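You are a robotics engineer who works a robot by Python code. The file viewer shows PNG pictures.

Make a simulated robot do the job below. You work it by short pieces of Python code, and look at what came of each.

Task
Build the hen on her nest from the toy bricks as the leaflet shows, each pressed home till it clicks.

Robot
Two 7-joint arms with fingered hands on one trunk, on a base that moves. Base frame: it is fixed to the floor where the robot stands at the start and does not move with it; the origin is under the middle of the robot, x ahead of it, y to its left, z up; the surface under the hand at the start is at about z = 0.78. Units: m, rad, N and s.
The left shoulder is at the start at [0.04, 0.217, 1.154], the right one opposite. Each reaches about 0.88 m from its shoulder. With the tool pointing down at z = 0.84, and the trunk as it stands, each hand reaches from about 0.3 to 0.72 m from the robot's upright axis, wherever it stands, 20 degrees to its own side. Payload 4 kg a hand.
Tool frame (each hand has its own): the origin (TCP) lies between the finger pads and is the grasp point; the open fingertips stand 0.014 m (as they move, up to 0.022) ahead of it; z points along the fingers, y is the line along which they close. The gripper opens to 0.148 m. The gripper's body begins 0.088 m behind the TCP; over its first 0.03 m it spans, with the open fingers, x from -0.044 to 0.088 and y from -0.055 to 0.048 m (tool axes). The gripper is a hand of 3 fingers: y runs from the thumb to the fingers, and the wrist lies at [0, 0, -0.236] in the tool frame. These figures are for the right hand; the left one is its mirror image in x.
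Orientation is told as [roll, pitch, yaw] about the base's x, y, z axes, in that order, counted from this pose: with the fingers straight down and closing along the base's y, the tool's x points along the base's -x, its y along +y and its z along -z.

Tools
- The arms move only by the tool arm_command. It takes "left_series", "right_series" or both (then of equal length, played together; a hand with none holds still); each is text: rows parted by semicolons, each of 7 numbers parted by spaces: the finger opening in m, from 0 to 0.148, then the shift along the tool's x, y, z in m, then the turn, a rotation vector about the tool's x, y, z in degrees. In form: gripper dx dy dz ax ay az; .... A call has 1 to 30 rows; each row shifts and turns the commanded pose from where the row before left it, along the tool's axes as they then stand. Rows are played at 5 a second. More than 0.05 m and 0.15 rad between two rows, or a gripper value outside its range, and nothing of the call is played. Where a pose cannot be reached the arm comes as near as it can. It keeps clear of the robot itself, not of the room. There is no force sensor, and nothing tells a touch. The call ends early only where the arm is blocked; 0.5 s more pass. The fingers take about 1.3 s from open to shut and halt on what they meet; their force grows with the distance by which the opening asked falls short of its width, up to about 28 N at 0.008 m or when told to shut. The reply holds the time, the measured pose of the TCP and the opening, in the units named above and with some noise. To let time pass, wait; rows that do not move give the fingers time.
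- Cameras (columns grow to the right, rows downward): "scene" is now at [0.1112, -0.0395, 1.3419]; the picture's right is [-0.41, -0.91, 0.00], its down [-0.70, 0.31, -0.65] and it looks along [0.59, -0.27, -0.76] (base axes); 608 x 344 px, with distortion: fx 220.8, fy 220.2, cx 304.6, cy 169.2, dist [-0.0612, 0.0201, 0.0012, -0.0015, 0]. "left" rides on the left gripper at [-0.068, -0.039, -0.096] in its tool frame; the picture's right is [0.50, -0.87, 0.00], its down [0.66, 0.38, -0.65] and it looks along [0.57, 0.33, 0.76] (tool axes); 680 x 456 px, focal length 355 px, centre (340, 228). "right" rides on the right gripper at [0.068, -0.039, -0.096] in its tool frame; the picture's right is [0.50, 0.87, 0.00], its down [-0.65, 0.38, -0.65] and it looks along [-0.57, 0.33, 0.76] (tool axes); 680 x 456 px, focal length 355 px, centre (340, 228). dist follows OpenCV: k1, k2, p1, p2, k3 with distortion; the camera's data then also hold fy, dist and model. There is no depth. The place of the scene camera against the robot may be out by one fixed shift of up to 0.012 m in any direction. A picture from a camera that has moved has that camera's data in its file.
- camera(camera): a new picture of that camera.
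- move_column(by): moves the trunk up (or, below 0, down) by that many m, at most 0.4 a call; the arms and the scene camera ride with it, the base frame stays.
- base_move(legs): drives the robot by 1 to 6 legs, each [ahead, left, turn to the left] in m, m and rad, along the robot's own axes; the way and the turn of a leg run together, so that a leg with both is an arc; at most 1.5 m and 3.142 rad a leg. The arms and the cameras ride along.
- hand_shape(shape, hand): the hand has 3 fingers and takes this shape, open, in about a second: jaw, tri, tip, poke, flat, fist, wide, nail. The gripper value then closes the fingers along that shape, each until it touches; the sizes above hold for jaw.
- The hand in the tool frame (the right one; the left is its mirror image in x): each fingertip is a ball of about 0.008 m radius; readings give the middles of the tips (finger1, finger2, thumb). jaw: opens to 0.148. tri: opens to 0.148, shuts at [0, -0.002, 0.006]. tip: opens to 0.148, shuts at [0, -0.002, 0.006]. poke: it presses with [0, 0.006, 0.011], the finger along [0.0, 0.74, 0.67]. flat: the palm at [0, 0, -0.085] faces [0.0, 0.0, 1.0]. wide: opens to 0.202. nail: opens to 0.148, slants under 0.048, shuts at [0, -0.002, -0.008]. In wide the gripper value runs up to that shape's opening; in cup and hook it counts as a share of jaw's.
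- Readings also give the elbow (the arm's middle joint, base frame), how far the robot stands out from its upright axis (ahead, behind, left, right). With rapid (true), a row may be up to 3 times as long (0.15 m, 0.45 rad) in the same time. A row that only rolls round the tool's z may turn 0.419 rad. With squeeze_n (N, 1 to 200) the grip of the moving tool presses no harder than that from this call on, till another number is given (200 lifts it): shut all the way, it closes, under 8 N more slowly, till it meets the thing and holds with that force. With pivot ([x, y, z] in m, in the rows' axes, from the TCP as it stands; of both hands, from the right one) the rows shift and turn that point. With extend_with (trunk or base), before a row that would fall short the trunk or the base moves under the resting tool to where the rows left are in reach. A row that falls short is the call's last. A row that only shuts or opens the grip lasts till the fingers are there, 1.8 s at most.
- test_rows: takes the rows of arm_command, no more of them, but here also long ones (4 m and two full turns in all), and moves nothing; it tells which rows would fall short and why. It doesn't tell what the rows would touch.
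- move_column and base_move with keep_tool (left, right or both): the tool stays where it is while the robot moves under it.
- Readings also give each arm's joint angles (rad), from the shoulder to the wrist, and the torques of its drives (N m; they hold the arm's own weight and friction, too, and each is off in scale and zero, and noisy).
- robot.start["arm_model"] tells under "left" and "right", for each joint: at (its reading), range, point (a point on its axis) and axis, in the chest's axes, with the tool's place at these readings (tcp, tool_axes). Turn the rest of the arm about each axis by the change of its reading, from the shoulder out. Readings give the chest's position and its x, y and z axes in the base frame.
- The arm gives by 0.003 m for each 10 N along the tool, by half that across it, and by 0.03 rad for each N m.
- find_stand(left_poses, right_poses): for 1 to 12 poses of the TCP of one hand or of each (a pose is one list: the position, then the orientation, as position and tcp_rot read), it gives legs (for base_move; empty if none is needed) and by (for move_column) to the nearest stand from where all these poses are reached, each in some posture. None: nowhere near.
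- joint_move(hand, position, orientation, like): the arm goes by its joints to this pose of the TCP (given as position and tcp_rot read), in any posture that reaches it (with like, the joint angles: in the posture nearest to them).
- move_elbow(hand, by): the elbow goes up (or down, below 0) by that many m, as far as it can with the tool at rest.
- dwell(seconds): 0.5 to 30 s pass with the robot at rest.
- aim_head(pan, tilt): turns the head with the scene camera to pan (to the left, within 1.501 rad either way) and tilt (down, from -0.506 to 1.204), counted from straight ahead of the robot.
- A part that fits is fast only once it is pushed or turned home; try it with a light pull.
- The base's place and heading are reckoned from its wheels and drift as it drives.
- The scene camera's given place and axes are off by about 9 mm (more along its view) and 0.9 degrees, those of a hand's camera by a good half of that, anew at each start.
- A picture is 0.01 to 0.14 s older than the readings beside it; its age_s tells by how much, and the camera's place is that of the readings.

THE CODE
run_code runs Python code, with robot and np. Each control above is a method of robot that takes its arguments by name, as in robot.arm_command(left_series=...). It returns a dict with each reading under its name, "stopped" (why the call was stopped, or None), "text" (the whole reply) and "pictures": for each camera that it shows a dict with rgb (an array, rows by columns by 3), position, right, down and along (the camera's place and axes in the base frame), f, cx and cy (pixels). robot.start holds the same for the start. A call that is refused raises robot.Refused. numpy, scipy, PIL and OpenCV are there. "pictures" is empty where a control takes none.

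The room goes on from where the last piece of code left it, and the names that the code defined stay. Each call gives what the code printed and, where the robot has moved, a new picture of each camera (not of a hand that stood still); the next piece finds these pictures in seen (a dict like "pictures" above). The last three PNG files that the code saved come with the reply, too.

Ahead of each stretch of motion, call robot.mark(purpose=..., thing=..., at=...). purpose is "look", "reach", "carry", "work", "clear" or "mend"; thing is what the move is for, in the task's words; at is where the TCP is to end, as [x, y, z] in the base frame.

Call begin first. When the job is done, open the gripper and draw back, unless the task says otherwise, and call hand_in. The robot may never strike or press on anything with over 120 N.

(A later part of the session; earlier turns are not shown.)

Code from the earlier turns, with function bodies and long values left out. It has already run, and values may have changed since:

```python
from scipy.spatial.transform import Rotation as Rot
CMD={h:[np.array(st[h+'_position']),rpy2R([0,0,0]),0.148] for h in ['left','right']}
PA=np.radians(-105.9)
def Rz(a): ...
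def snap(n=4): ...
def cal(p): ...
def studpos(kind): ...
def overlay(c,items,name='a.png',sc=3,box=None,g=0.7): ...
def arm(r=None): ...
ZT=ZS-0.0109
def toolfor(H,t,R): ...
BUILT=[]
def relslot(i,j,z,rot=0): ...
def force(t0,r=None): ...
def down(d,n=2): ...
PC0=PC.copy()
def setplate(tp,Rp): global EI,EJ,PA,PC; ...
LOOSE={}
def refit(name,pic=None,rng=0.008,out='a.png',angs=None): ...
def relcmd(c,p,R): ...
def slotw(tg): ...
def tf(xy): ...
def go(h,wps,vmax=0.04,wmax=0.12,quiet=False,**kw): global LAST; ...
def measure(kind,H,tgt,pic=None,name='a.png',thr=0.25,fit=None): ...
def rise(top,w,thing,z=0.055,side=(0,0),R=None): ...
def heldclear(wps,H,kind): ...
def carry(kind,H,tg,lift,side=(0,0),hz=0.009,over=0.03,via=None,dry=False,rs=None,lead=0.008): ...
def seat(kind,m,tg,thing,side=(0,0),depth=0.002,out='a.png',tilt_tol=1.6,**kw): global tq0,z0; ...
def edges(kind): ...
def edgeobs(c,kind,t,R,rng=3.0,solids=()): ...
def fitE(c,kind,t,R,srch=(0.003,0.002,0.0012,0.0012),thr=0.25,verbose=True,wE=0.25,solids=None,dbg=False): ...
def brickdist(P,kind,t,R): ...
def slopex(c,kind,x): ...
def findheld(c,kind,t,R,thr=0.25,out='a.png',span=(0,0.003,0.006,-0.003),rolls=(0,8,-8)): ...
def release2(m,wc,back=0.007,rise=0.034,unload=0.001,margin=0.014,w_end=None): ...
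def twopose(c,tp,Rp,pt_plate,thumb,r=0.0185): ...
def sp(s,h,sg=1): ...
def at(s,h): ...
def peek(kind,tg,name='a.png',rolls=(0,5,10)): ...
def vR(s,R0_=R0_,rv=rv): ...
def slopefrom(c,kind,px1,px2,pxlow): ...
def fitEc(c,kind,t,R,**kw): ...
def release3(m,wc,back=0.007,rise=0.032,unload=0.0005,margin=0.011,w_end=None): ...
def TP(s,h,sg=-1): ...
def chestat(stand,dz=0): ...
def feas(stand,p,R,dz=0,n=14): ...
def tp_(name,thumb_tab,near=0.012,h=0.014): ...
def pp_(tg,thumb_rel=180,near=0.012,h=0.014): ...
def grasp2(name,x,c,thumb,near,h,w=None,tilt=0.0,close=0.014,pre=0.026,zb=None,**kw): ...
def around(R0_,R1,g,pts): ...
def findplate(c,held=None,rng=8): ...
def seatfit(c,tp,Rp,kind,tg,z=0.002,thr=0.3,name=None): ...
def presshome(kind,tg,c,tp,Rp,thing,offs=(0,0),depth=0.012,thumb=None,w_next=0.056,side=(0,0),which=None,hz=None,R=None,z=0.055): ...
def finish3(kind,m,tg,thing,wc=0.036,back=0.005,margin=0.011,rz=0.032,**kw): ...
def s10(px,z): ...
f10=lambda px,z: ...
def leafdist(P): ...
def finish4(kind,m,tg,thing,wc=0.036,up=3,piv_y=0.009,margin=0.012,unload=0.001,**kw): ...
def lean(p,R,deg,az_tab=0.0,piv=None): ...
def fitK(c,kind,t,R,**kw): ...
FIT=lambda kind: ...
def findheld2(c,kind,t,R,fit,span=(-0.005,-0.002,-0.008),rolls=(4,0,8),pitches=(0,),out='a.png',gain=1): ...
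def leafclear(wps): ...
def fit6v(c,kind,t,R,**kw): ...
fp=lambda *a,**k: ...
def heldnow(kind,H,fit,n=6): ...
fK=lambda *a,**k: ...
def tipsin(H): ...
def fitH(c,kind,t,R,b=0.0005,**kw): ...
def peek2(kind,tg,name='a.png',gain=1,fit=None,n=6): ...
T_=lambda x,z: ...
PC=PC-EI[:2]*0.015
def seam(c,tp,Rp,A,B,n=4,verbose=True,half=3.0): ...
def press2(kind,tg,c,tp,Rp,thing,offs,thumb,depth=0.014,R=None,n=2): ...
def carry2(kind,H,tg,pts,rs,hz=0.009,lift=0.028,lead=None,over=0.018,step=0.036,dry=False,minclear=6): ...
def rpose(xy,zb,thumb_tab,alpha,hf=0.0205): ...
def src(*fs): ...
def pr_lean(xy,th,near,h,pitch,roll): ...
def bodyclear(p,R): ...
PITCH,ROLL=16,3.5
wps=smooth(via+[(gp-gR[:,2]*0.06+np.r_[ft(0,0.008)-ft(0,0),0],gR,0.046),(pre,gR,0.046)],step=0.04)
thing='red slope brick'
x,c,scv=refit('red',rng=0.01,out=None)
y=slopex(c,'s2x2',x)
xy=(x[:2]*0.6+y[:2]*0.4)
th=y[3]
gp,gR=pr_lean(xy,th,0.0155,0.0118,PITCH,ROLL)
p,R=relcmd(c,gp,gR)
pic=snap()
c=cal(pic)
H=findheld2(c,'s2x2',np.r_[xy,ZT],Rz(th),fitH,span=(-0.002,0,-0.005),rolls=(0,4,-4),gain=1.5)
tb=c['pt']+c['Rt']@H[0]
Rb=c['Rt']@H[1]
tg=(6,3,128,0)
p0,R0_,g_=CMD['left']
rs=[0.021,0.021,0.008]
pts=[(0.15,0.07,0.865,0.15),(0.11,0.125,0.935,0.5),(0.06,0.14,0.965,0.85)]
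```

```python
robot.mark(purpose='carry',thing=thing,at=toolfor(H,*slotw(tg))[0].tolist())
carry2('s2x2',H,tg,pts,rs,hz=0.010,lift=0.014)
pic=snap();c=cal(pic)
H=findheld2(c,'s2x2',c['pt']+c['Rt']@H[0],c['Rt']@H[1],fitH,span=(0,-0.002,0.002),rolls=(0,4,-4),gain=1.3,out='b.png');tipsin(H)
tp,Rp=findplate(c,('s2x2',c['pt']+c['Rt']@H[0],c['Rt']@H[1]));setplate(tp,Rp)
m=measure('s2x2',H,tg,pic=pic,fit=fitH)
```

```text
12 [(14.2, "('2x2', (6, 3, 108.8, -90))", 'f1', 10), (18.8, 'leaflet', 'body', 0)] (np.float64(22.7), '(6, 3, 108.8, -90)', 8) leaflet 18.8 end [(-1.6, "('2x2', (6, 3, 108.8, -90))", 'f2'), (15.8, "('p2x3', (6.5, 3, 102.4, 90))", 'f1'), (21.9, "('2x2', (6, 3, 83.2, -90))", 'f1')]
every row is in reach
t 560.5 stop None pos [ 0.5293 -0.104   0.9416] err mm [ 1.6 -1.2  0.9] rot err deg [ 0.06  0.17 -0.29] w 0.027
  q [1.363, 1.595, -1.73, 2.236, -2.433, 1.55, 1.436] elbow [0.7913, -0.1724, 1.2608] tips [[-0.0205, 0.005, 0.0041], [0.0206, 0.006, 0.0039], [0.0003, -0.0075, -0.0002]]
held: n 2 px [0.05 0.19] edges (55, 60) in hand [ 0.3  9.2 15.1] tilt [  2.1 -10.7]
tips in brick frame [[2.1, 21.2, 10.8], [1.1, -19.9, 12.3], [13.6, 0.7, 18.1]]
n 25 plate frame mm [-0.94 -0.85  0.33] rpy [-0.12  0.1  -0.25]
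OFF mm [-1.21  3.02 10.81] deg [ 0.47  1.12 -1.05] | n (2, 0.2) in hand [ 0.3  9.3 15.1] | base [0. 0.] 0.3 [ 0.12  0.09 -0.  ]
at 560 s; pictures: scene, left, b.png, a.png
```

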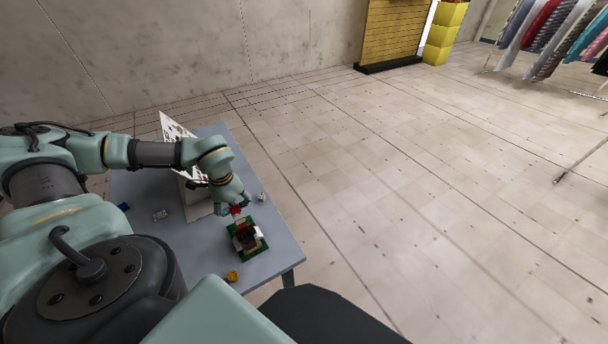

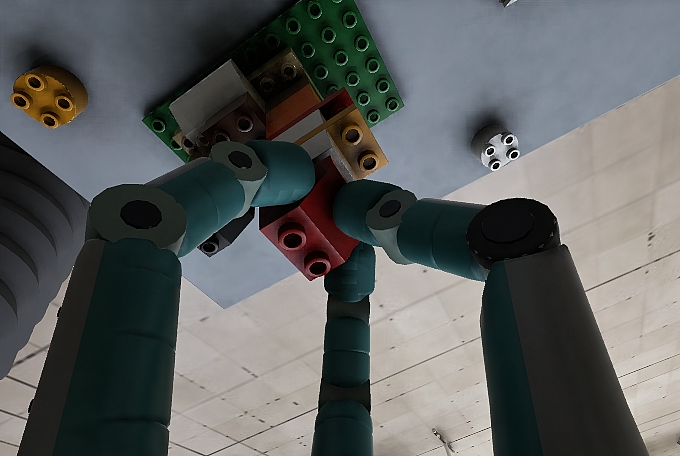

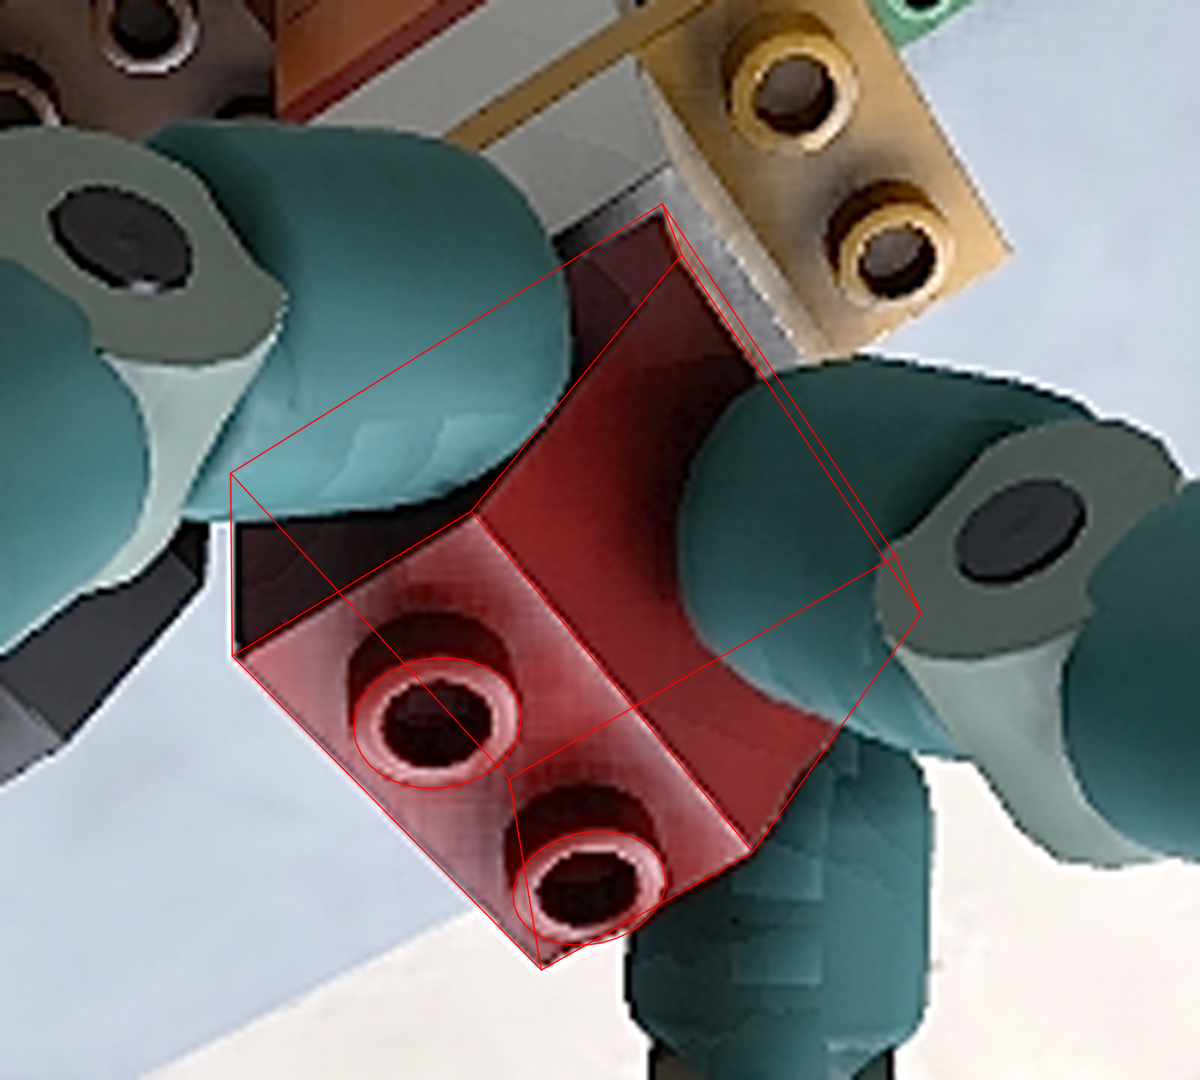

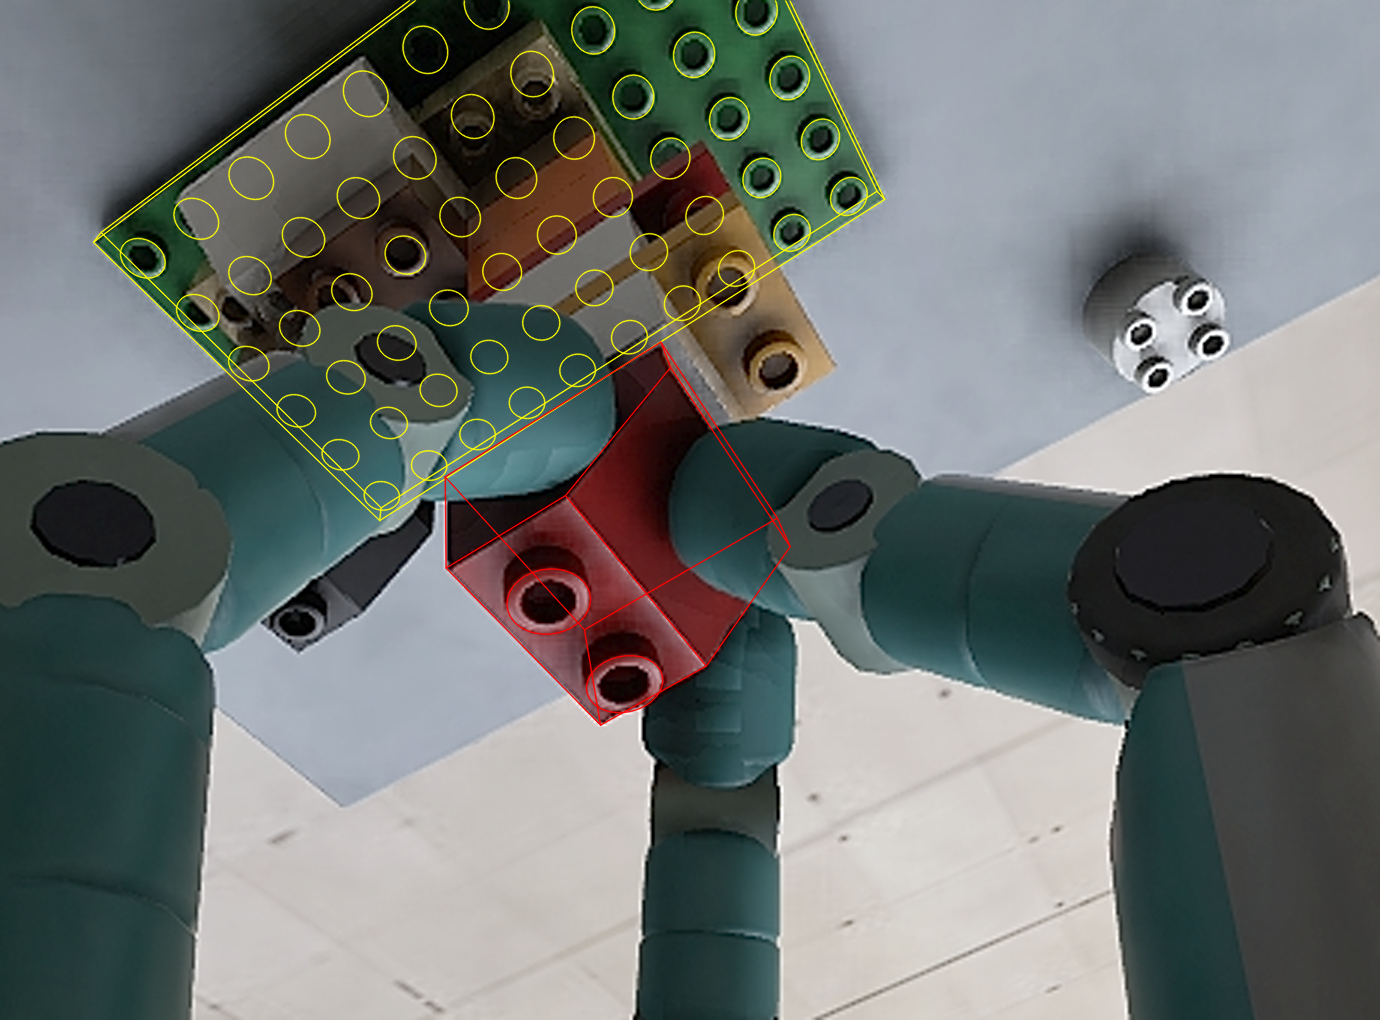

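```python
m,ok=seat('s2x2',m,tg,thing,depth=0.001,fit=fitH)
print(ok,m['e'],m['er']);tipsin(m['H'])
```

```text
OFF mm [-0.71 -0.4   5.05] deg [-0.34  0.33  0.33] | n (2, 0.25) in hand [ 0.4  9.5 15.2] | base [1.3 0.2] -0.5 [0.21 0.1  0.11]
  F [ 0.7 -1.3 -1.5]
OFF mm [ 0.03 -0.22  3.41] deg [-0.42  0.83  0.09] | n (2, 0.19) in hand [ 0.5  9.4 14.8] | base [0.8 1.2] 0.5 [0.25 0.08 0.12]
t 563.4 stop None pos [ 0.5271 -0.1045  0.9318] err mm [ 2.  -0.5  2.3] rot err deg [0.12 0.33 0.01] w 0.0275
  F [ -4.2  -1.9 -12.1] [ 3.44  1.88  3.4   0.5  -0.31 -0.08 -0.08] [[-0.021, 0.0041, 0.0043], [0.0201, 0.0054, 0.0037], [0.0003, -0.0075, -0.0002]]
OFF mm [ 0.08 -0.38  2.69] deg [-0.34  1.65 -0.02] | n (2, 0.17) in hand [ 0.5  8.9 14.2] | base [1.  0.2] 1.1 [0.24 0.09 0.12]
True [ 0.0769 -0.377   2.6886] [-0.3351  1.6536 -0.0205]
tips in brick frame [[2.5, 21.8, 9.9], [1.2, -19.2, 11.6], [12.9, 0.8, 17.5]]
at 563 s; pictures: scene, left, a.png
```

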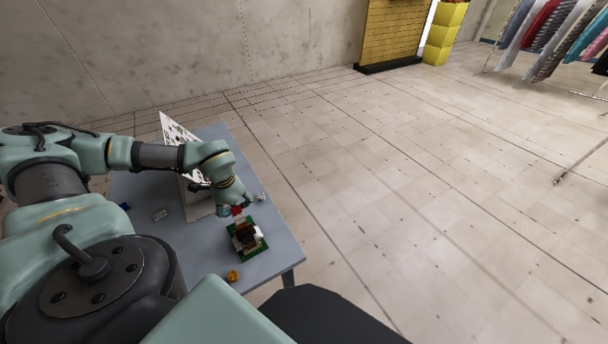

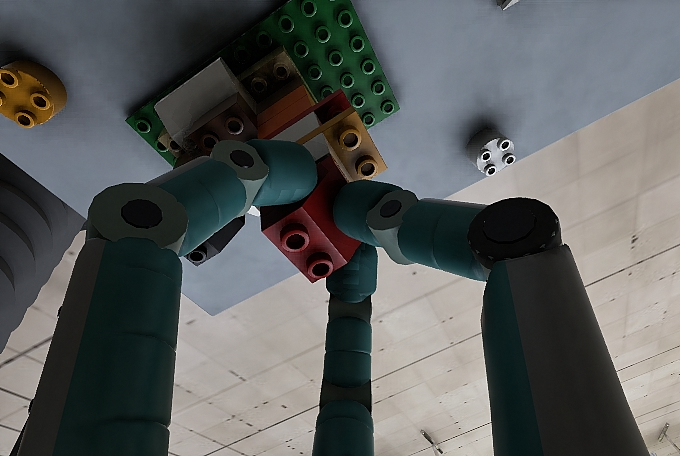

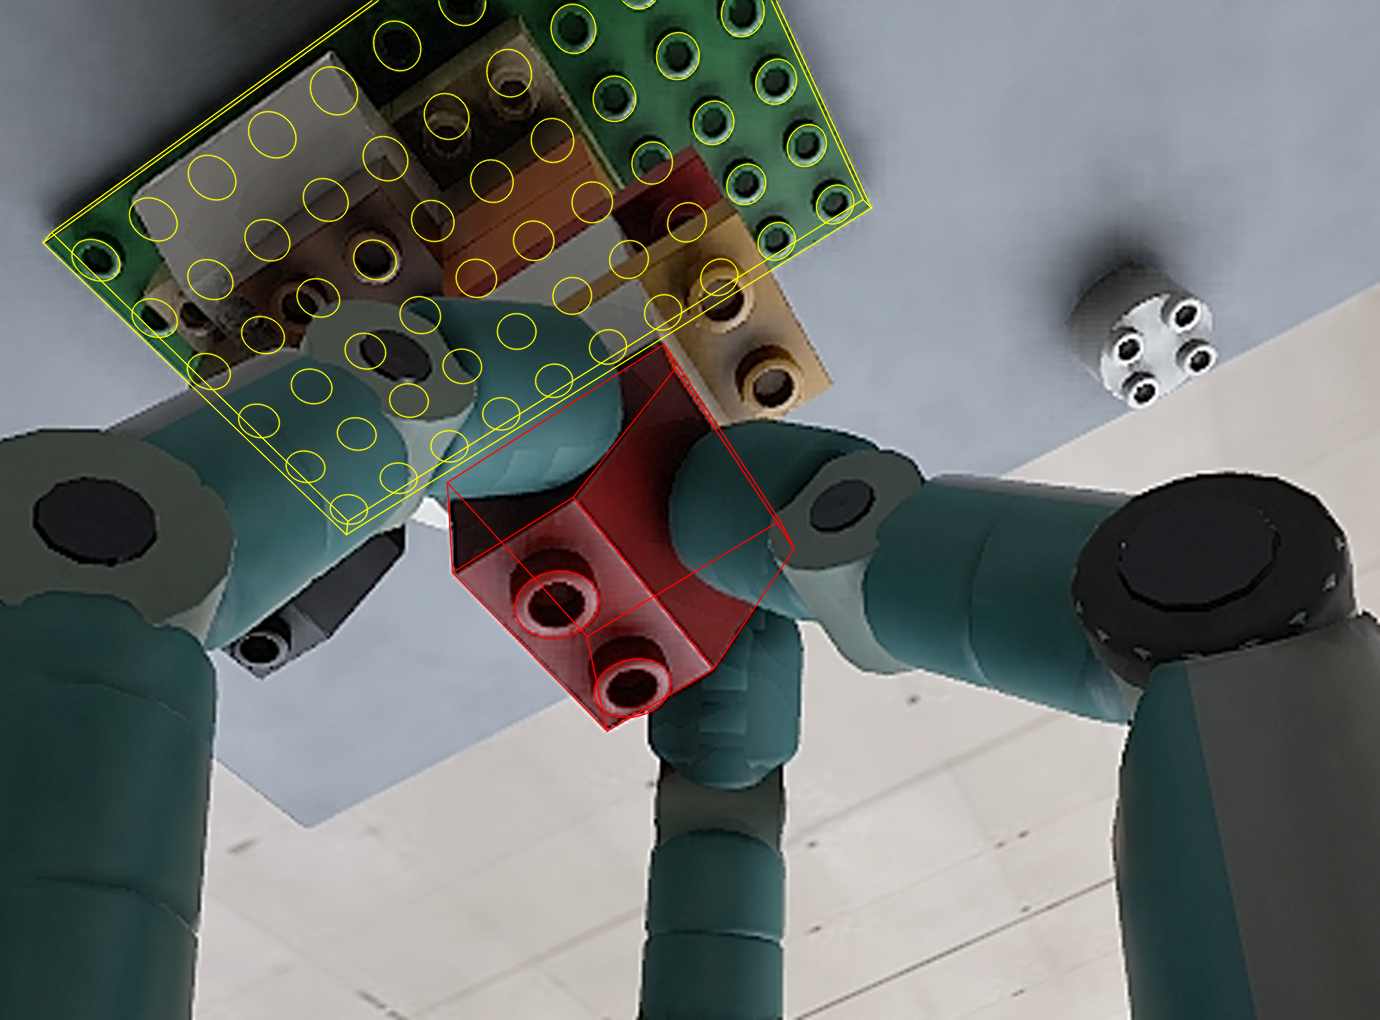

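```python
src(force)
robot.mark(purpose='work',thing=thing,at=(m['c']['pt']-[0,0,0.003]).tolist())
down(0.0045,2)
m=measure('s2x2',m['H'],tg,fit=fitH);tipsin(m['H'])
```

```text
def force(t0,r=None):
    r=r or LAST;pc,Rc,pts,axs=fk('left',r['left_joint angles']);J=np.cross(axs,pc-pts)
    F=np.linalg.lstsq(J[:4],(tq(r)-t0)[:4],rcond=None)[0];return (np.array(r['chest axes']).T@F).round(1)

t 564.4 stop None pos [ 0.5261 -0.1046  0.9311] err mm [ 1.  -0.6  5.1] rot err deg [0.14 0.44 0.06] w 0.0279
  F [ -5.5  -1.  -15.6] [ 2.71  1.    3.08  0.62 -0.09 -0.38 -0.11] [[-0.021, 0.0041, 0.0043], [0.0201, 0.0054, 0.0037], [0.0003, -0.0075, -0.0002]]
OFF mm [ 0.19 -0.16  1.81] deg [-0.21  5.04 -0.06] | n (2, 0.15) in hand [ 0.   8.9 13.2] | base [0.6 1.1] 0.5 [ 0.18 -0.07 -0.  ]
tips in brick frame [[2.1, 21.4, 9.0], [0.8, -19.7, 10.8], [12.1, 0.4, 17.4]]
at 564 s; pictures: scene, a.png
```

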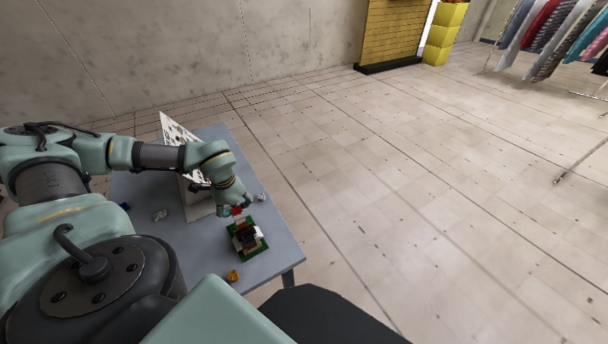

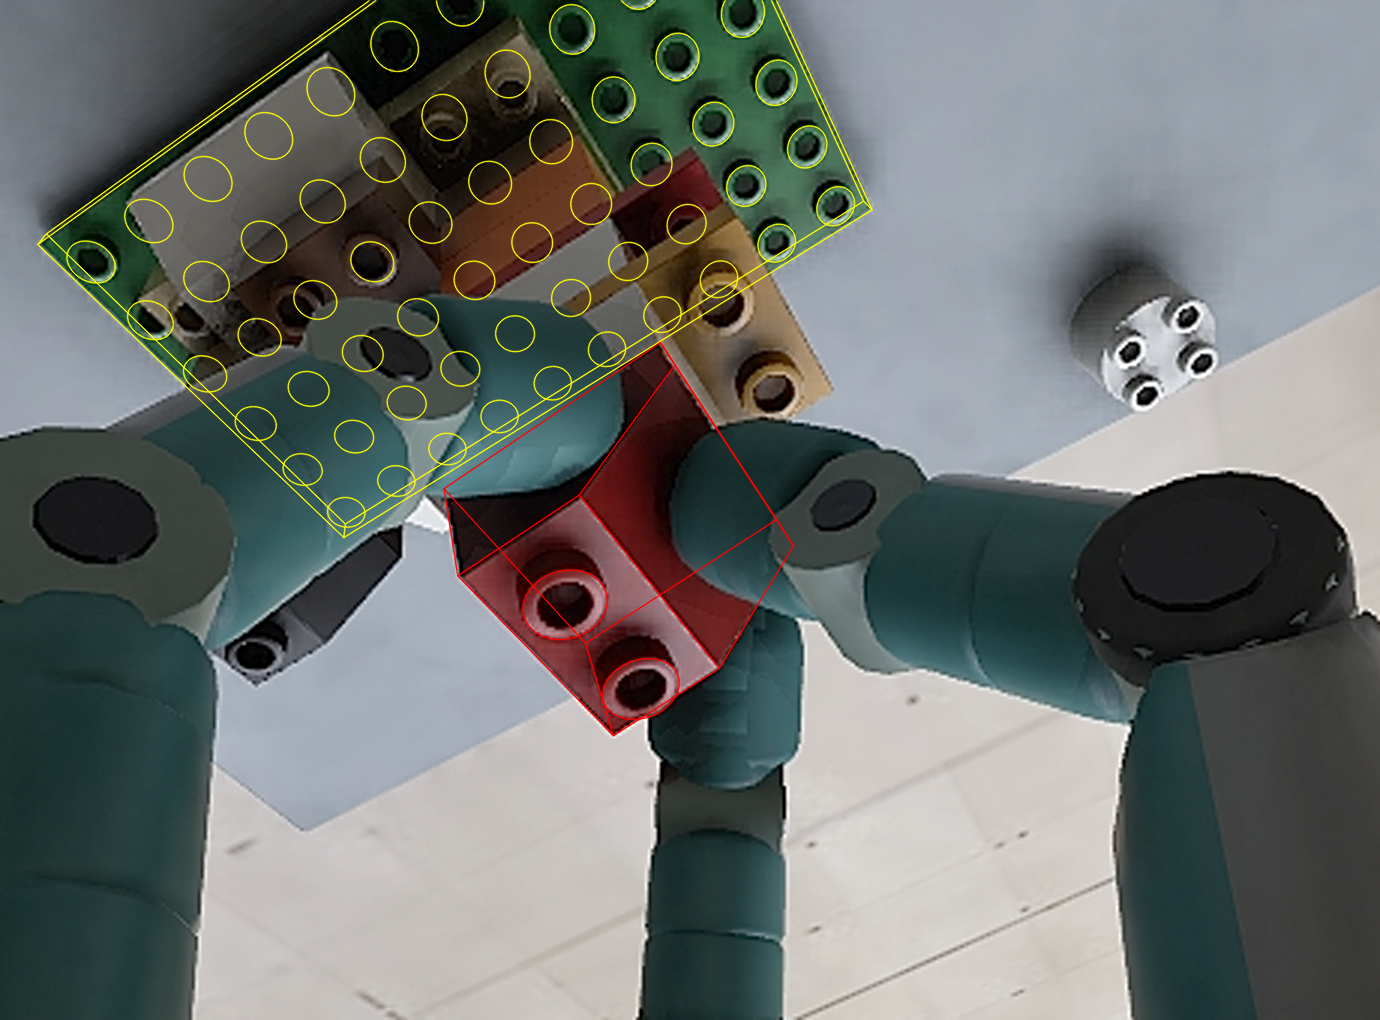

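```python
down(0.007,2)
m=measure('s2x2',m['H'],tg,fit=fitH);tipsin(m['H'])
```

```text
t 565.2 stop None pos [ 0.5255 -0.1039  0.9289] err mm [0.4 0.1 5.4] rot err deg [0.14 0.44 0.06] w 0.028
  F [ -4.7  -0.8 -15.7] [ 2.59  1.15  2.52  0.74 -0.17 -0.55  0.  ] [[-0.021, 0.0041, 0.0043], [0.0201, 0.0054, 0.0037], [0.0003, -0.0075, -0.0002]]
OFF mm [0.37 0.07 0.94] deg [ 0.39  2.68 -0.15] | n (2, 0.2) in hand [-0.3  8.5 13.1] | base [0.6 1.7] -0.3 [0.25 0.   0.06]
tips in brick frame [[2.1, 21.2, 8.5], [0.9, -19.9, 10.8], [12.4, 0.3, 16.7]]
at 565 s; pictures: scene, a.png
```

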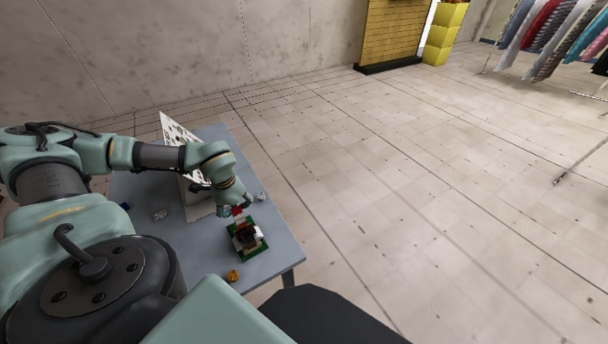

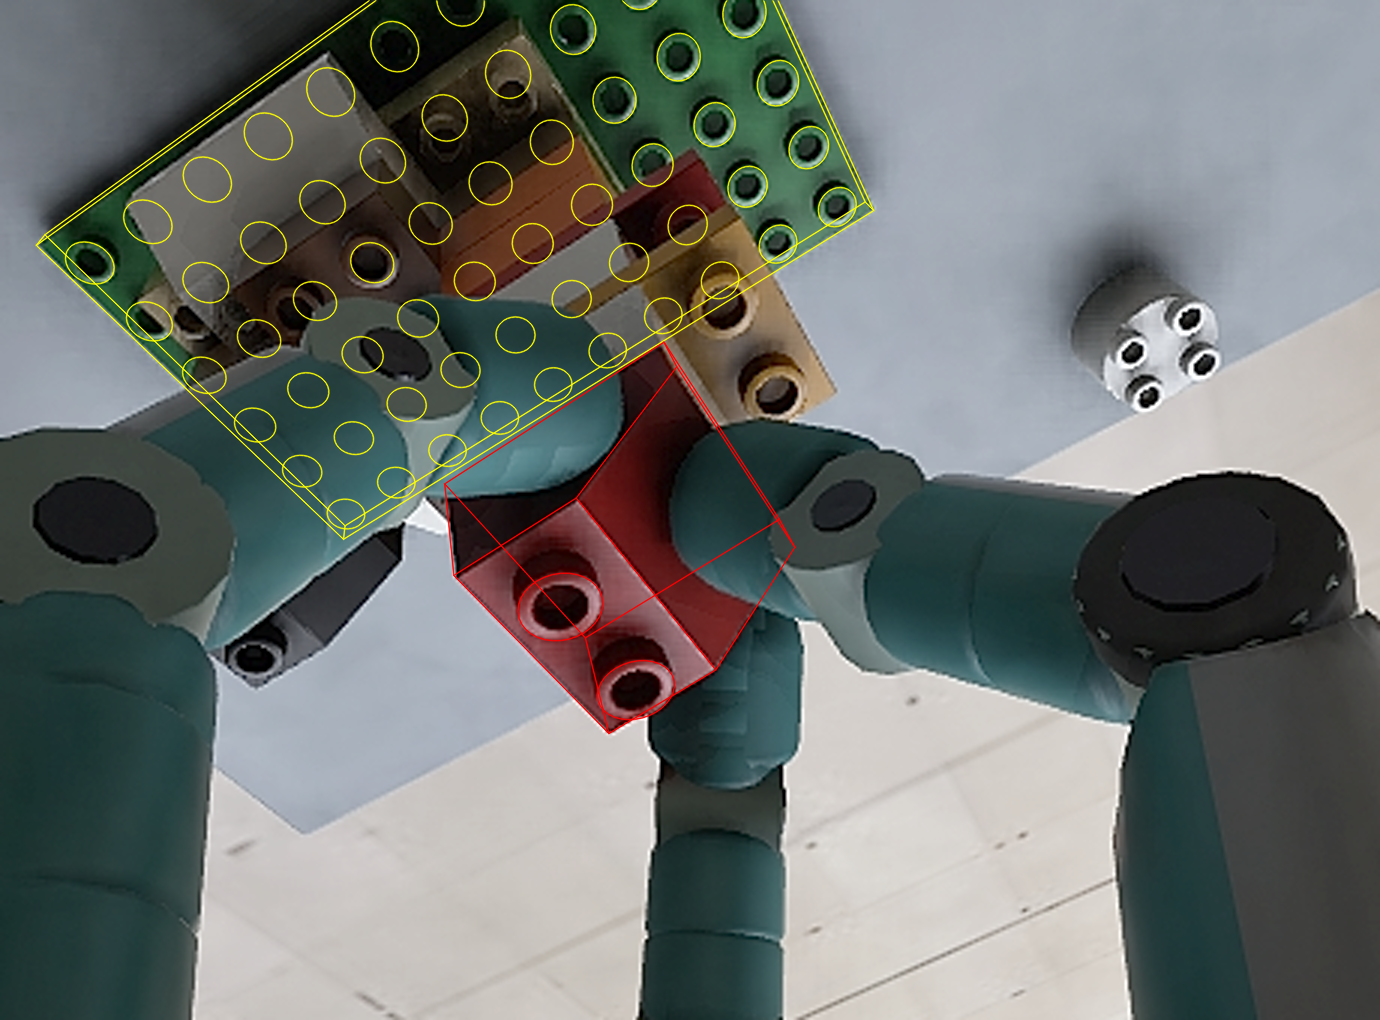

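```python
down(0.0105,2)
m=measure('s2x2',m['H'],tg,fit=fitH);tipsin(m['H'])
```

```text
t 565.9 stop None pos [ 0.5275 -0.1035  0.9298] err mm [2.4 0.5 9.8] rot err deg [-0.24  0.58  0.08] w 0.0285
  F [ -3.7   1.1 -21.1] [ 1.13  0.54  0.22  1.21  0.23 -0.19 -0.02] [[-0.021, 0.0041, 0.0043], [0.0201, 0.0054, 0.0037], [0.0004, -0.0082, -0.0009]]
OFF mm [-0.02 -0.45 -0.38] deg [-0.12  0.64  0.1 ] | n (2, 0.23) in hand [ 0.2  8.9 13.6] | base [0.2 0.6] -0.4 [0.25 0.   0.07]
tips in brick frame [[2.7, 21.6, 9.2], [1.4, -19.5, 11.2], [13.7, 0.6, 17.7]]
at 566 s; pictures: scene, a.png
```

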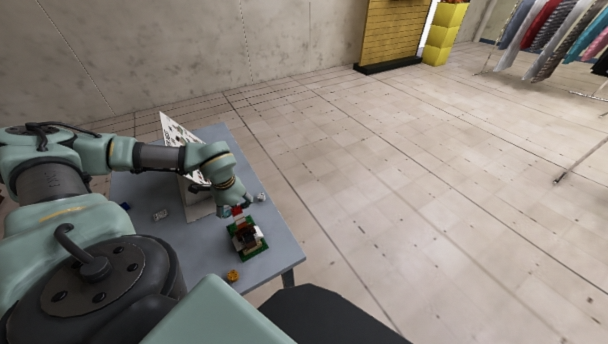

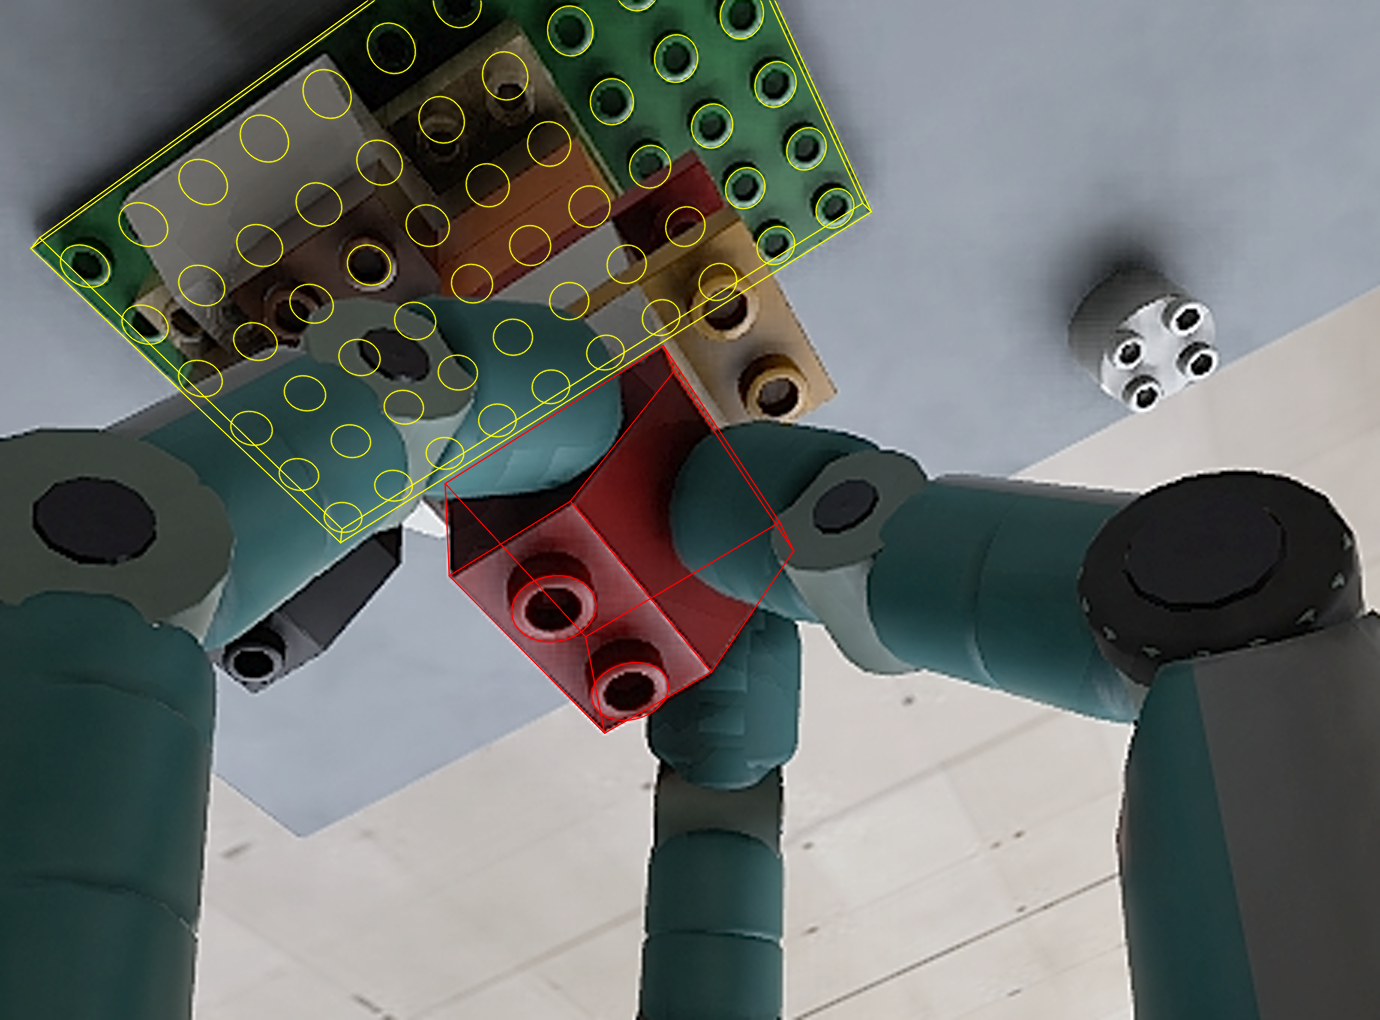

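```python
BUILT.append(('s2x2',tg))
robot.mark(purpose='clear',thing=thing,at=(m['c']['pt']+[0,0,0.032]).tolist())
release3(m,0.035,back=0.0065,rise=0.032,margin=0.011,w_end=0.046)
c,tp,Rp=peek2('s2x2',tg,gain=1.3);seatfit(c,tp,Rp,'s2x2',tg,z=0.0003)
```

```text
t 567.8 stop None pos [ 0.5258 -0.108   0.961 ] err mm [1.9 0.3 0.4] rot err deg [ 0.15  0.2  -0.05] w 0.0467
  q [1.372, 1.611, -1.669, 2.25, -2.431, 1.614, 1.414] elbow [0.7956, -0.171, 1.2592] tips [[-0.0267, 0.0146, 0.006], [0.0274, 0.016, 0.0062], [0.0, -0.0306, 0.0056]]
!! structure: few studs 0
edges (57, 67) off [5.08 2.02 1.34] [ 2.  -1.  -0.3] base [0. 0. 0.] tips [[-0.7, 28.0, 36.6], [-1.8, -26.1, 38.3], [43.8, 1.9, 46.4]]
  seatfit s2x2 (6, 3, 128, 0) n 0 z 0.3 tilt [0. 0.] px []
at 568 s; pictures: scene, left, a.png
```

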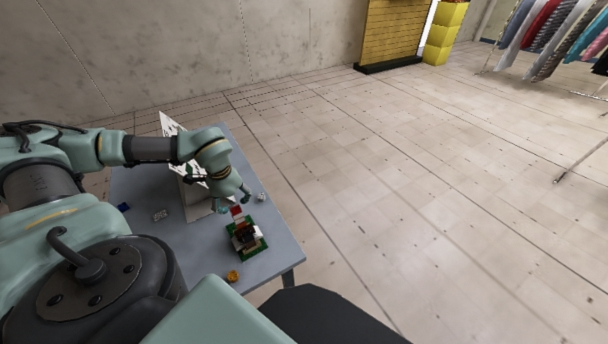

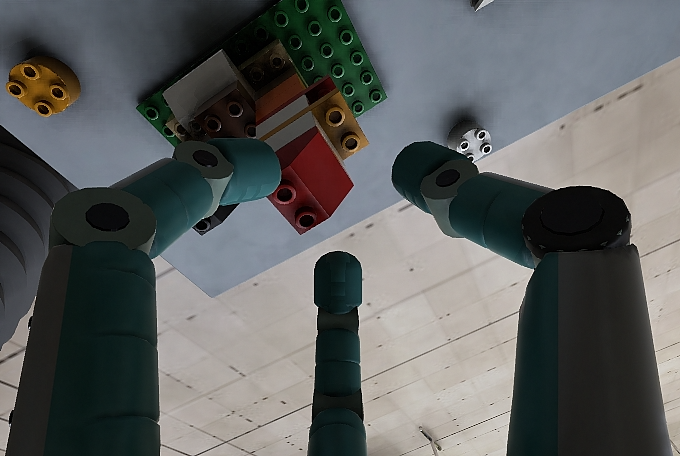

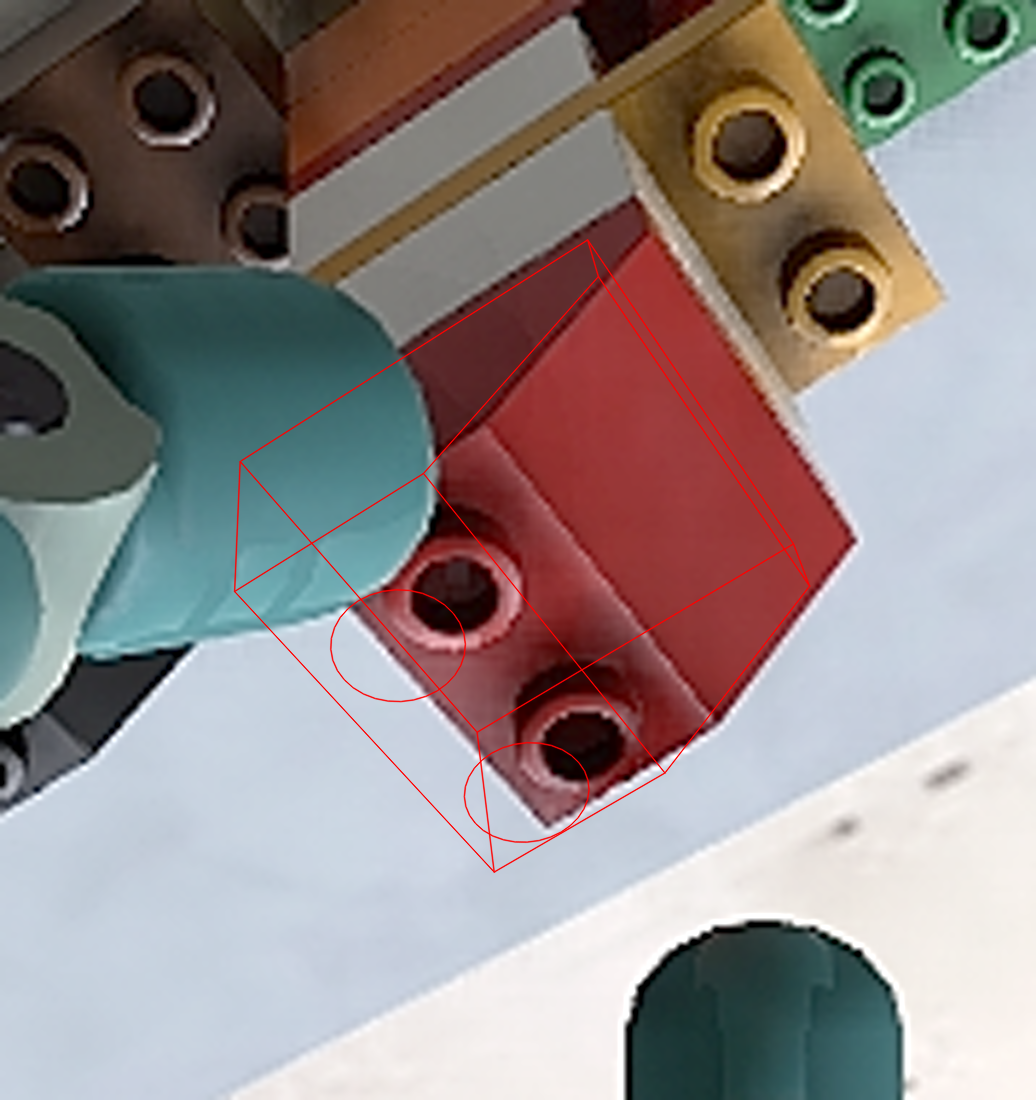

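```python
tp,Rp=findplate(c,rng=8);setplate(tp,Rp)
c,tp,Rp=peek2('s2x2',tg,gain=1.3);seatfit(c,tp,Rp,'s2x2',tg,z=0.0003)
print('plate from start',((PC-PC0)*1000).round(1))
for k in(16,15,14,12):
    print(BUILT[k])
overlay(c,[(k,tp+Rp@relslot(*t_)[0],Rp@relslot(*t_)[1],(0,255,255)) for k,t_ in BUILT[15:]],'b.png',sc=5,box=(180,30,420,250))
```

```text
n 26 plate frame mm [ 4.43  0.87 -0.15] rpy [-0.02  0.36  0.28]
edges (103, 107) off [-0.08 -0.17 -0.26] [ 0.4  0.8 -0.5] base [0. 0. 0.] tips [[-5.9, 26.8, 36.8], [-7.2, -27.3, 38.4], [38.4, 0.5, 46.7]]
  seatfit s2x2 (6, 3, 128, 0) n 1 z -0.06 tilt [0.3 0.6] px [0.]
plate from start [ 7.3 16.5]
('2x2', (6, 3, 108.8, -90))
('p2x3', (6.5, 3, 102.4, 90))
('2x2', (6, 3, 83.2, -90))
('p2x3', (6.5, 3, 76.8, 90))
at 568 s; pictures: a.png, b.png
```

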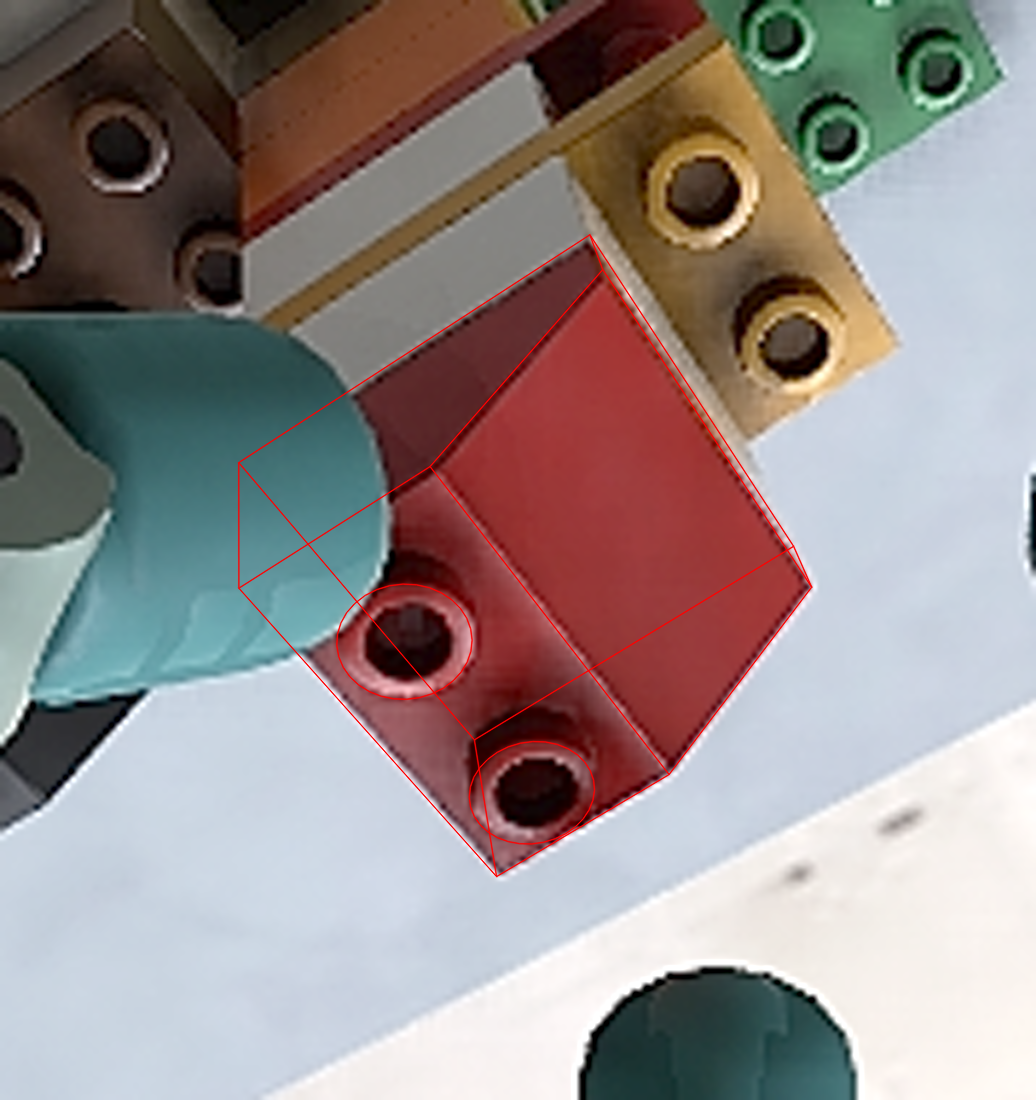

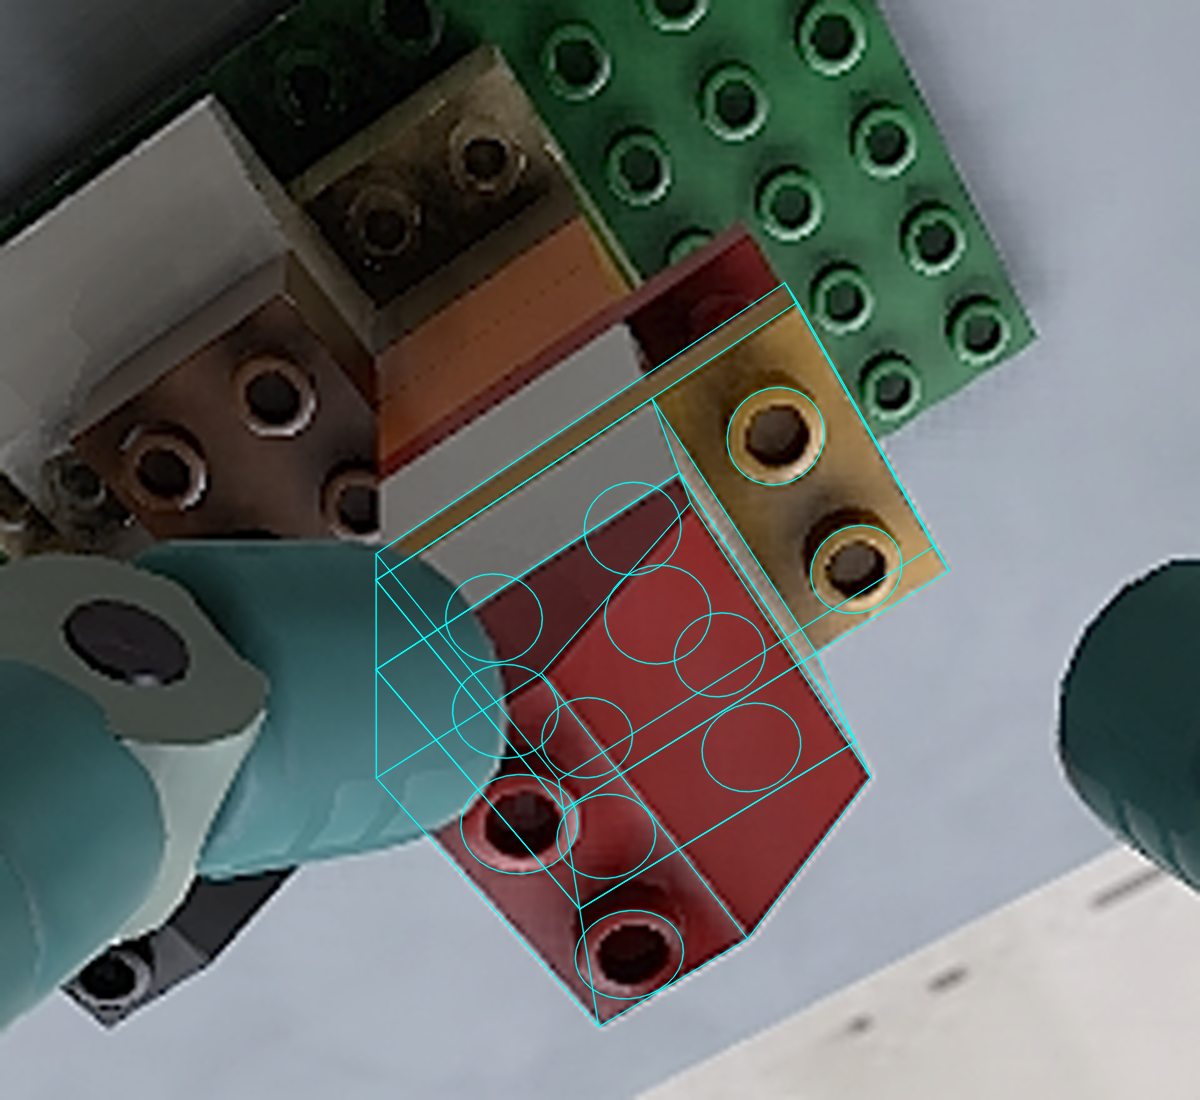

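```python
top=press2('s2x2',tg,c,tp,Rp,thing,(-0.0025,0),PA,depth=0.013)
rise(top,0.048,thing,z=0.045)
c=cal(snap());tp,Rp=findplate(c,rng=4);setplate(tp,Rp)
c,tp,Rp=peek2('s2x2',tg,gain=1.3);seatfit(c,tp,Rp,'s2x2',tg,z=0.0003)
```

```text
tcp from aim [-0.2  0.3 21.3]
t 571.1 stop None pos [ 0.527  -0.0981  0.9501] err mm [ 1.1  0.4 11.5] rot err deg [-0.29  0.54 -0.04] w 0.0
  F [ -3.4   0.3 -28.4] [[-0.0055, 0.0013, 0.0059], [0.0037, 0.0021, 0.0056], [0.0002, -0.0065, 0.0053]]
  q [1.393, 1.613, -1.578, 2.138, -2.176, 1.688, 1.204] elbow [0.798, -0.1721, 1.2671] tips [[-0.0267, 0.0159, 0.0055], [0.0269, 0.0159, 0.006], [-0.0005, -0.0317, 0.0059]]
n 23 plate frame mm [-0.04  0.53  0.67] rpy [-0.04  0.29  0.12]
edges (116, 128) off [-0.2  -0.22 -0.69] [ 0.8  0.3 -0.6] base [0. 0. 0.] tips [[-18.4, 27.0, 63.0], [-18.6, -26.6, 62.6], [29.1, 0.6, 62.8]]
  seatfit s2x2 (6, 3, 128, 0) n 2 z -0.05 tilt [0.2 0.2] px [0.04 0.04]
at 573 s; pictures: scene, left, a.png
```

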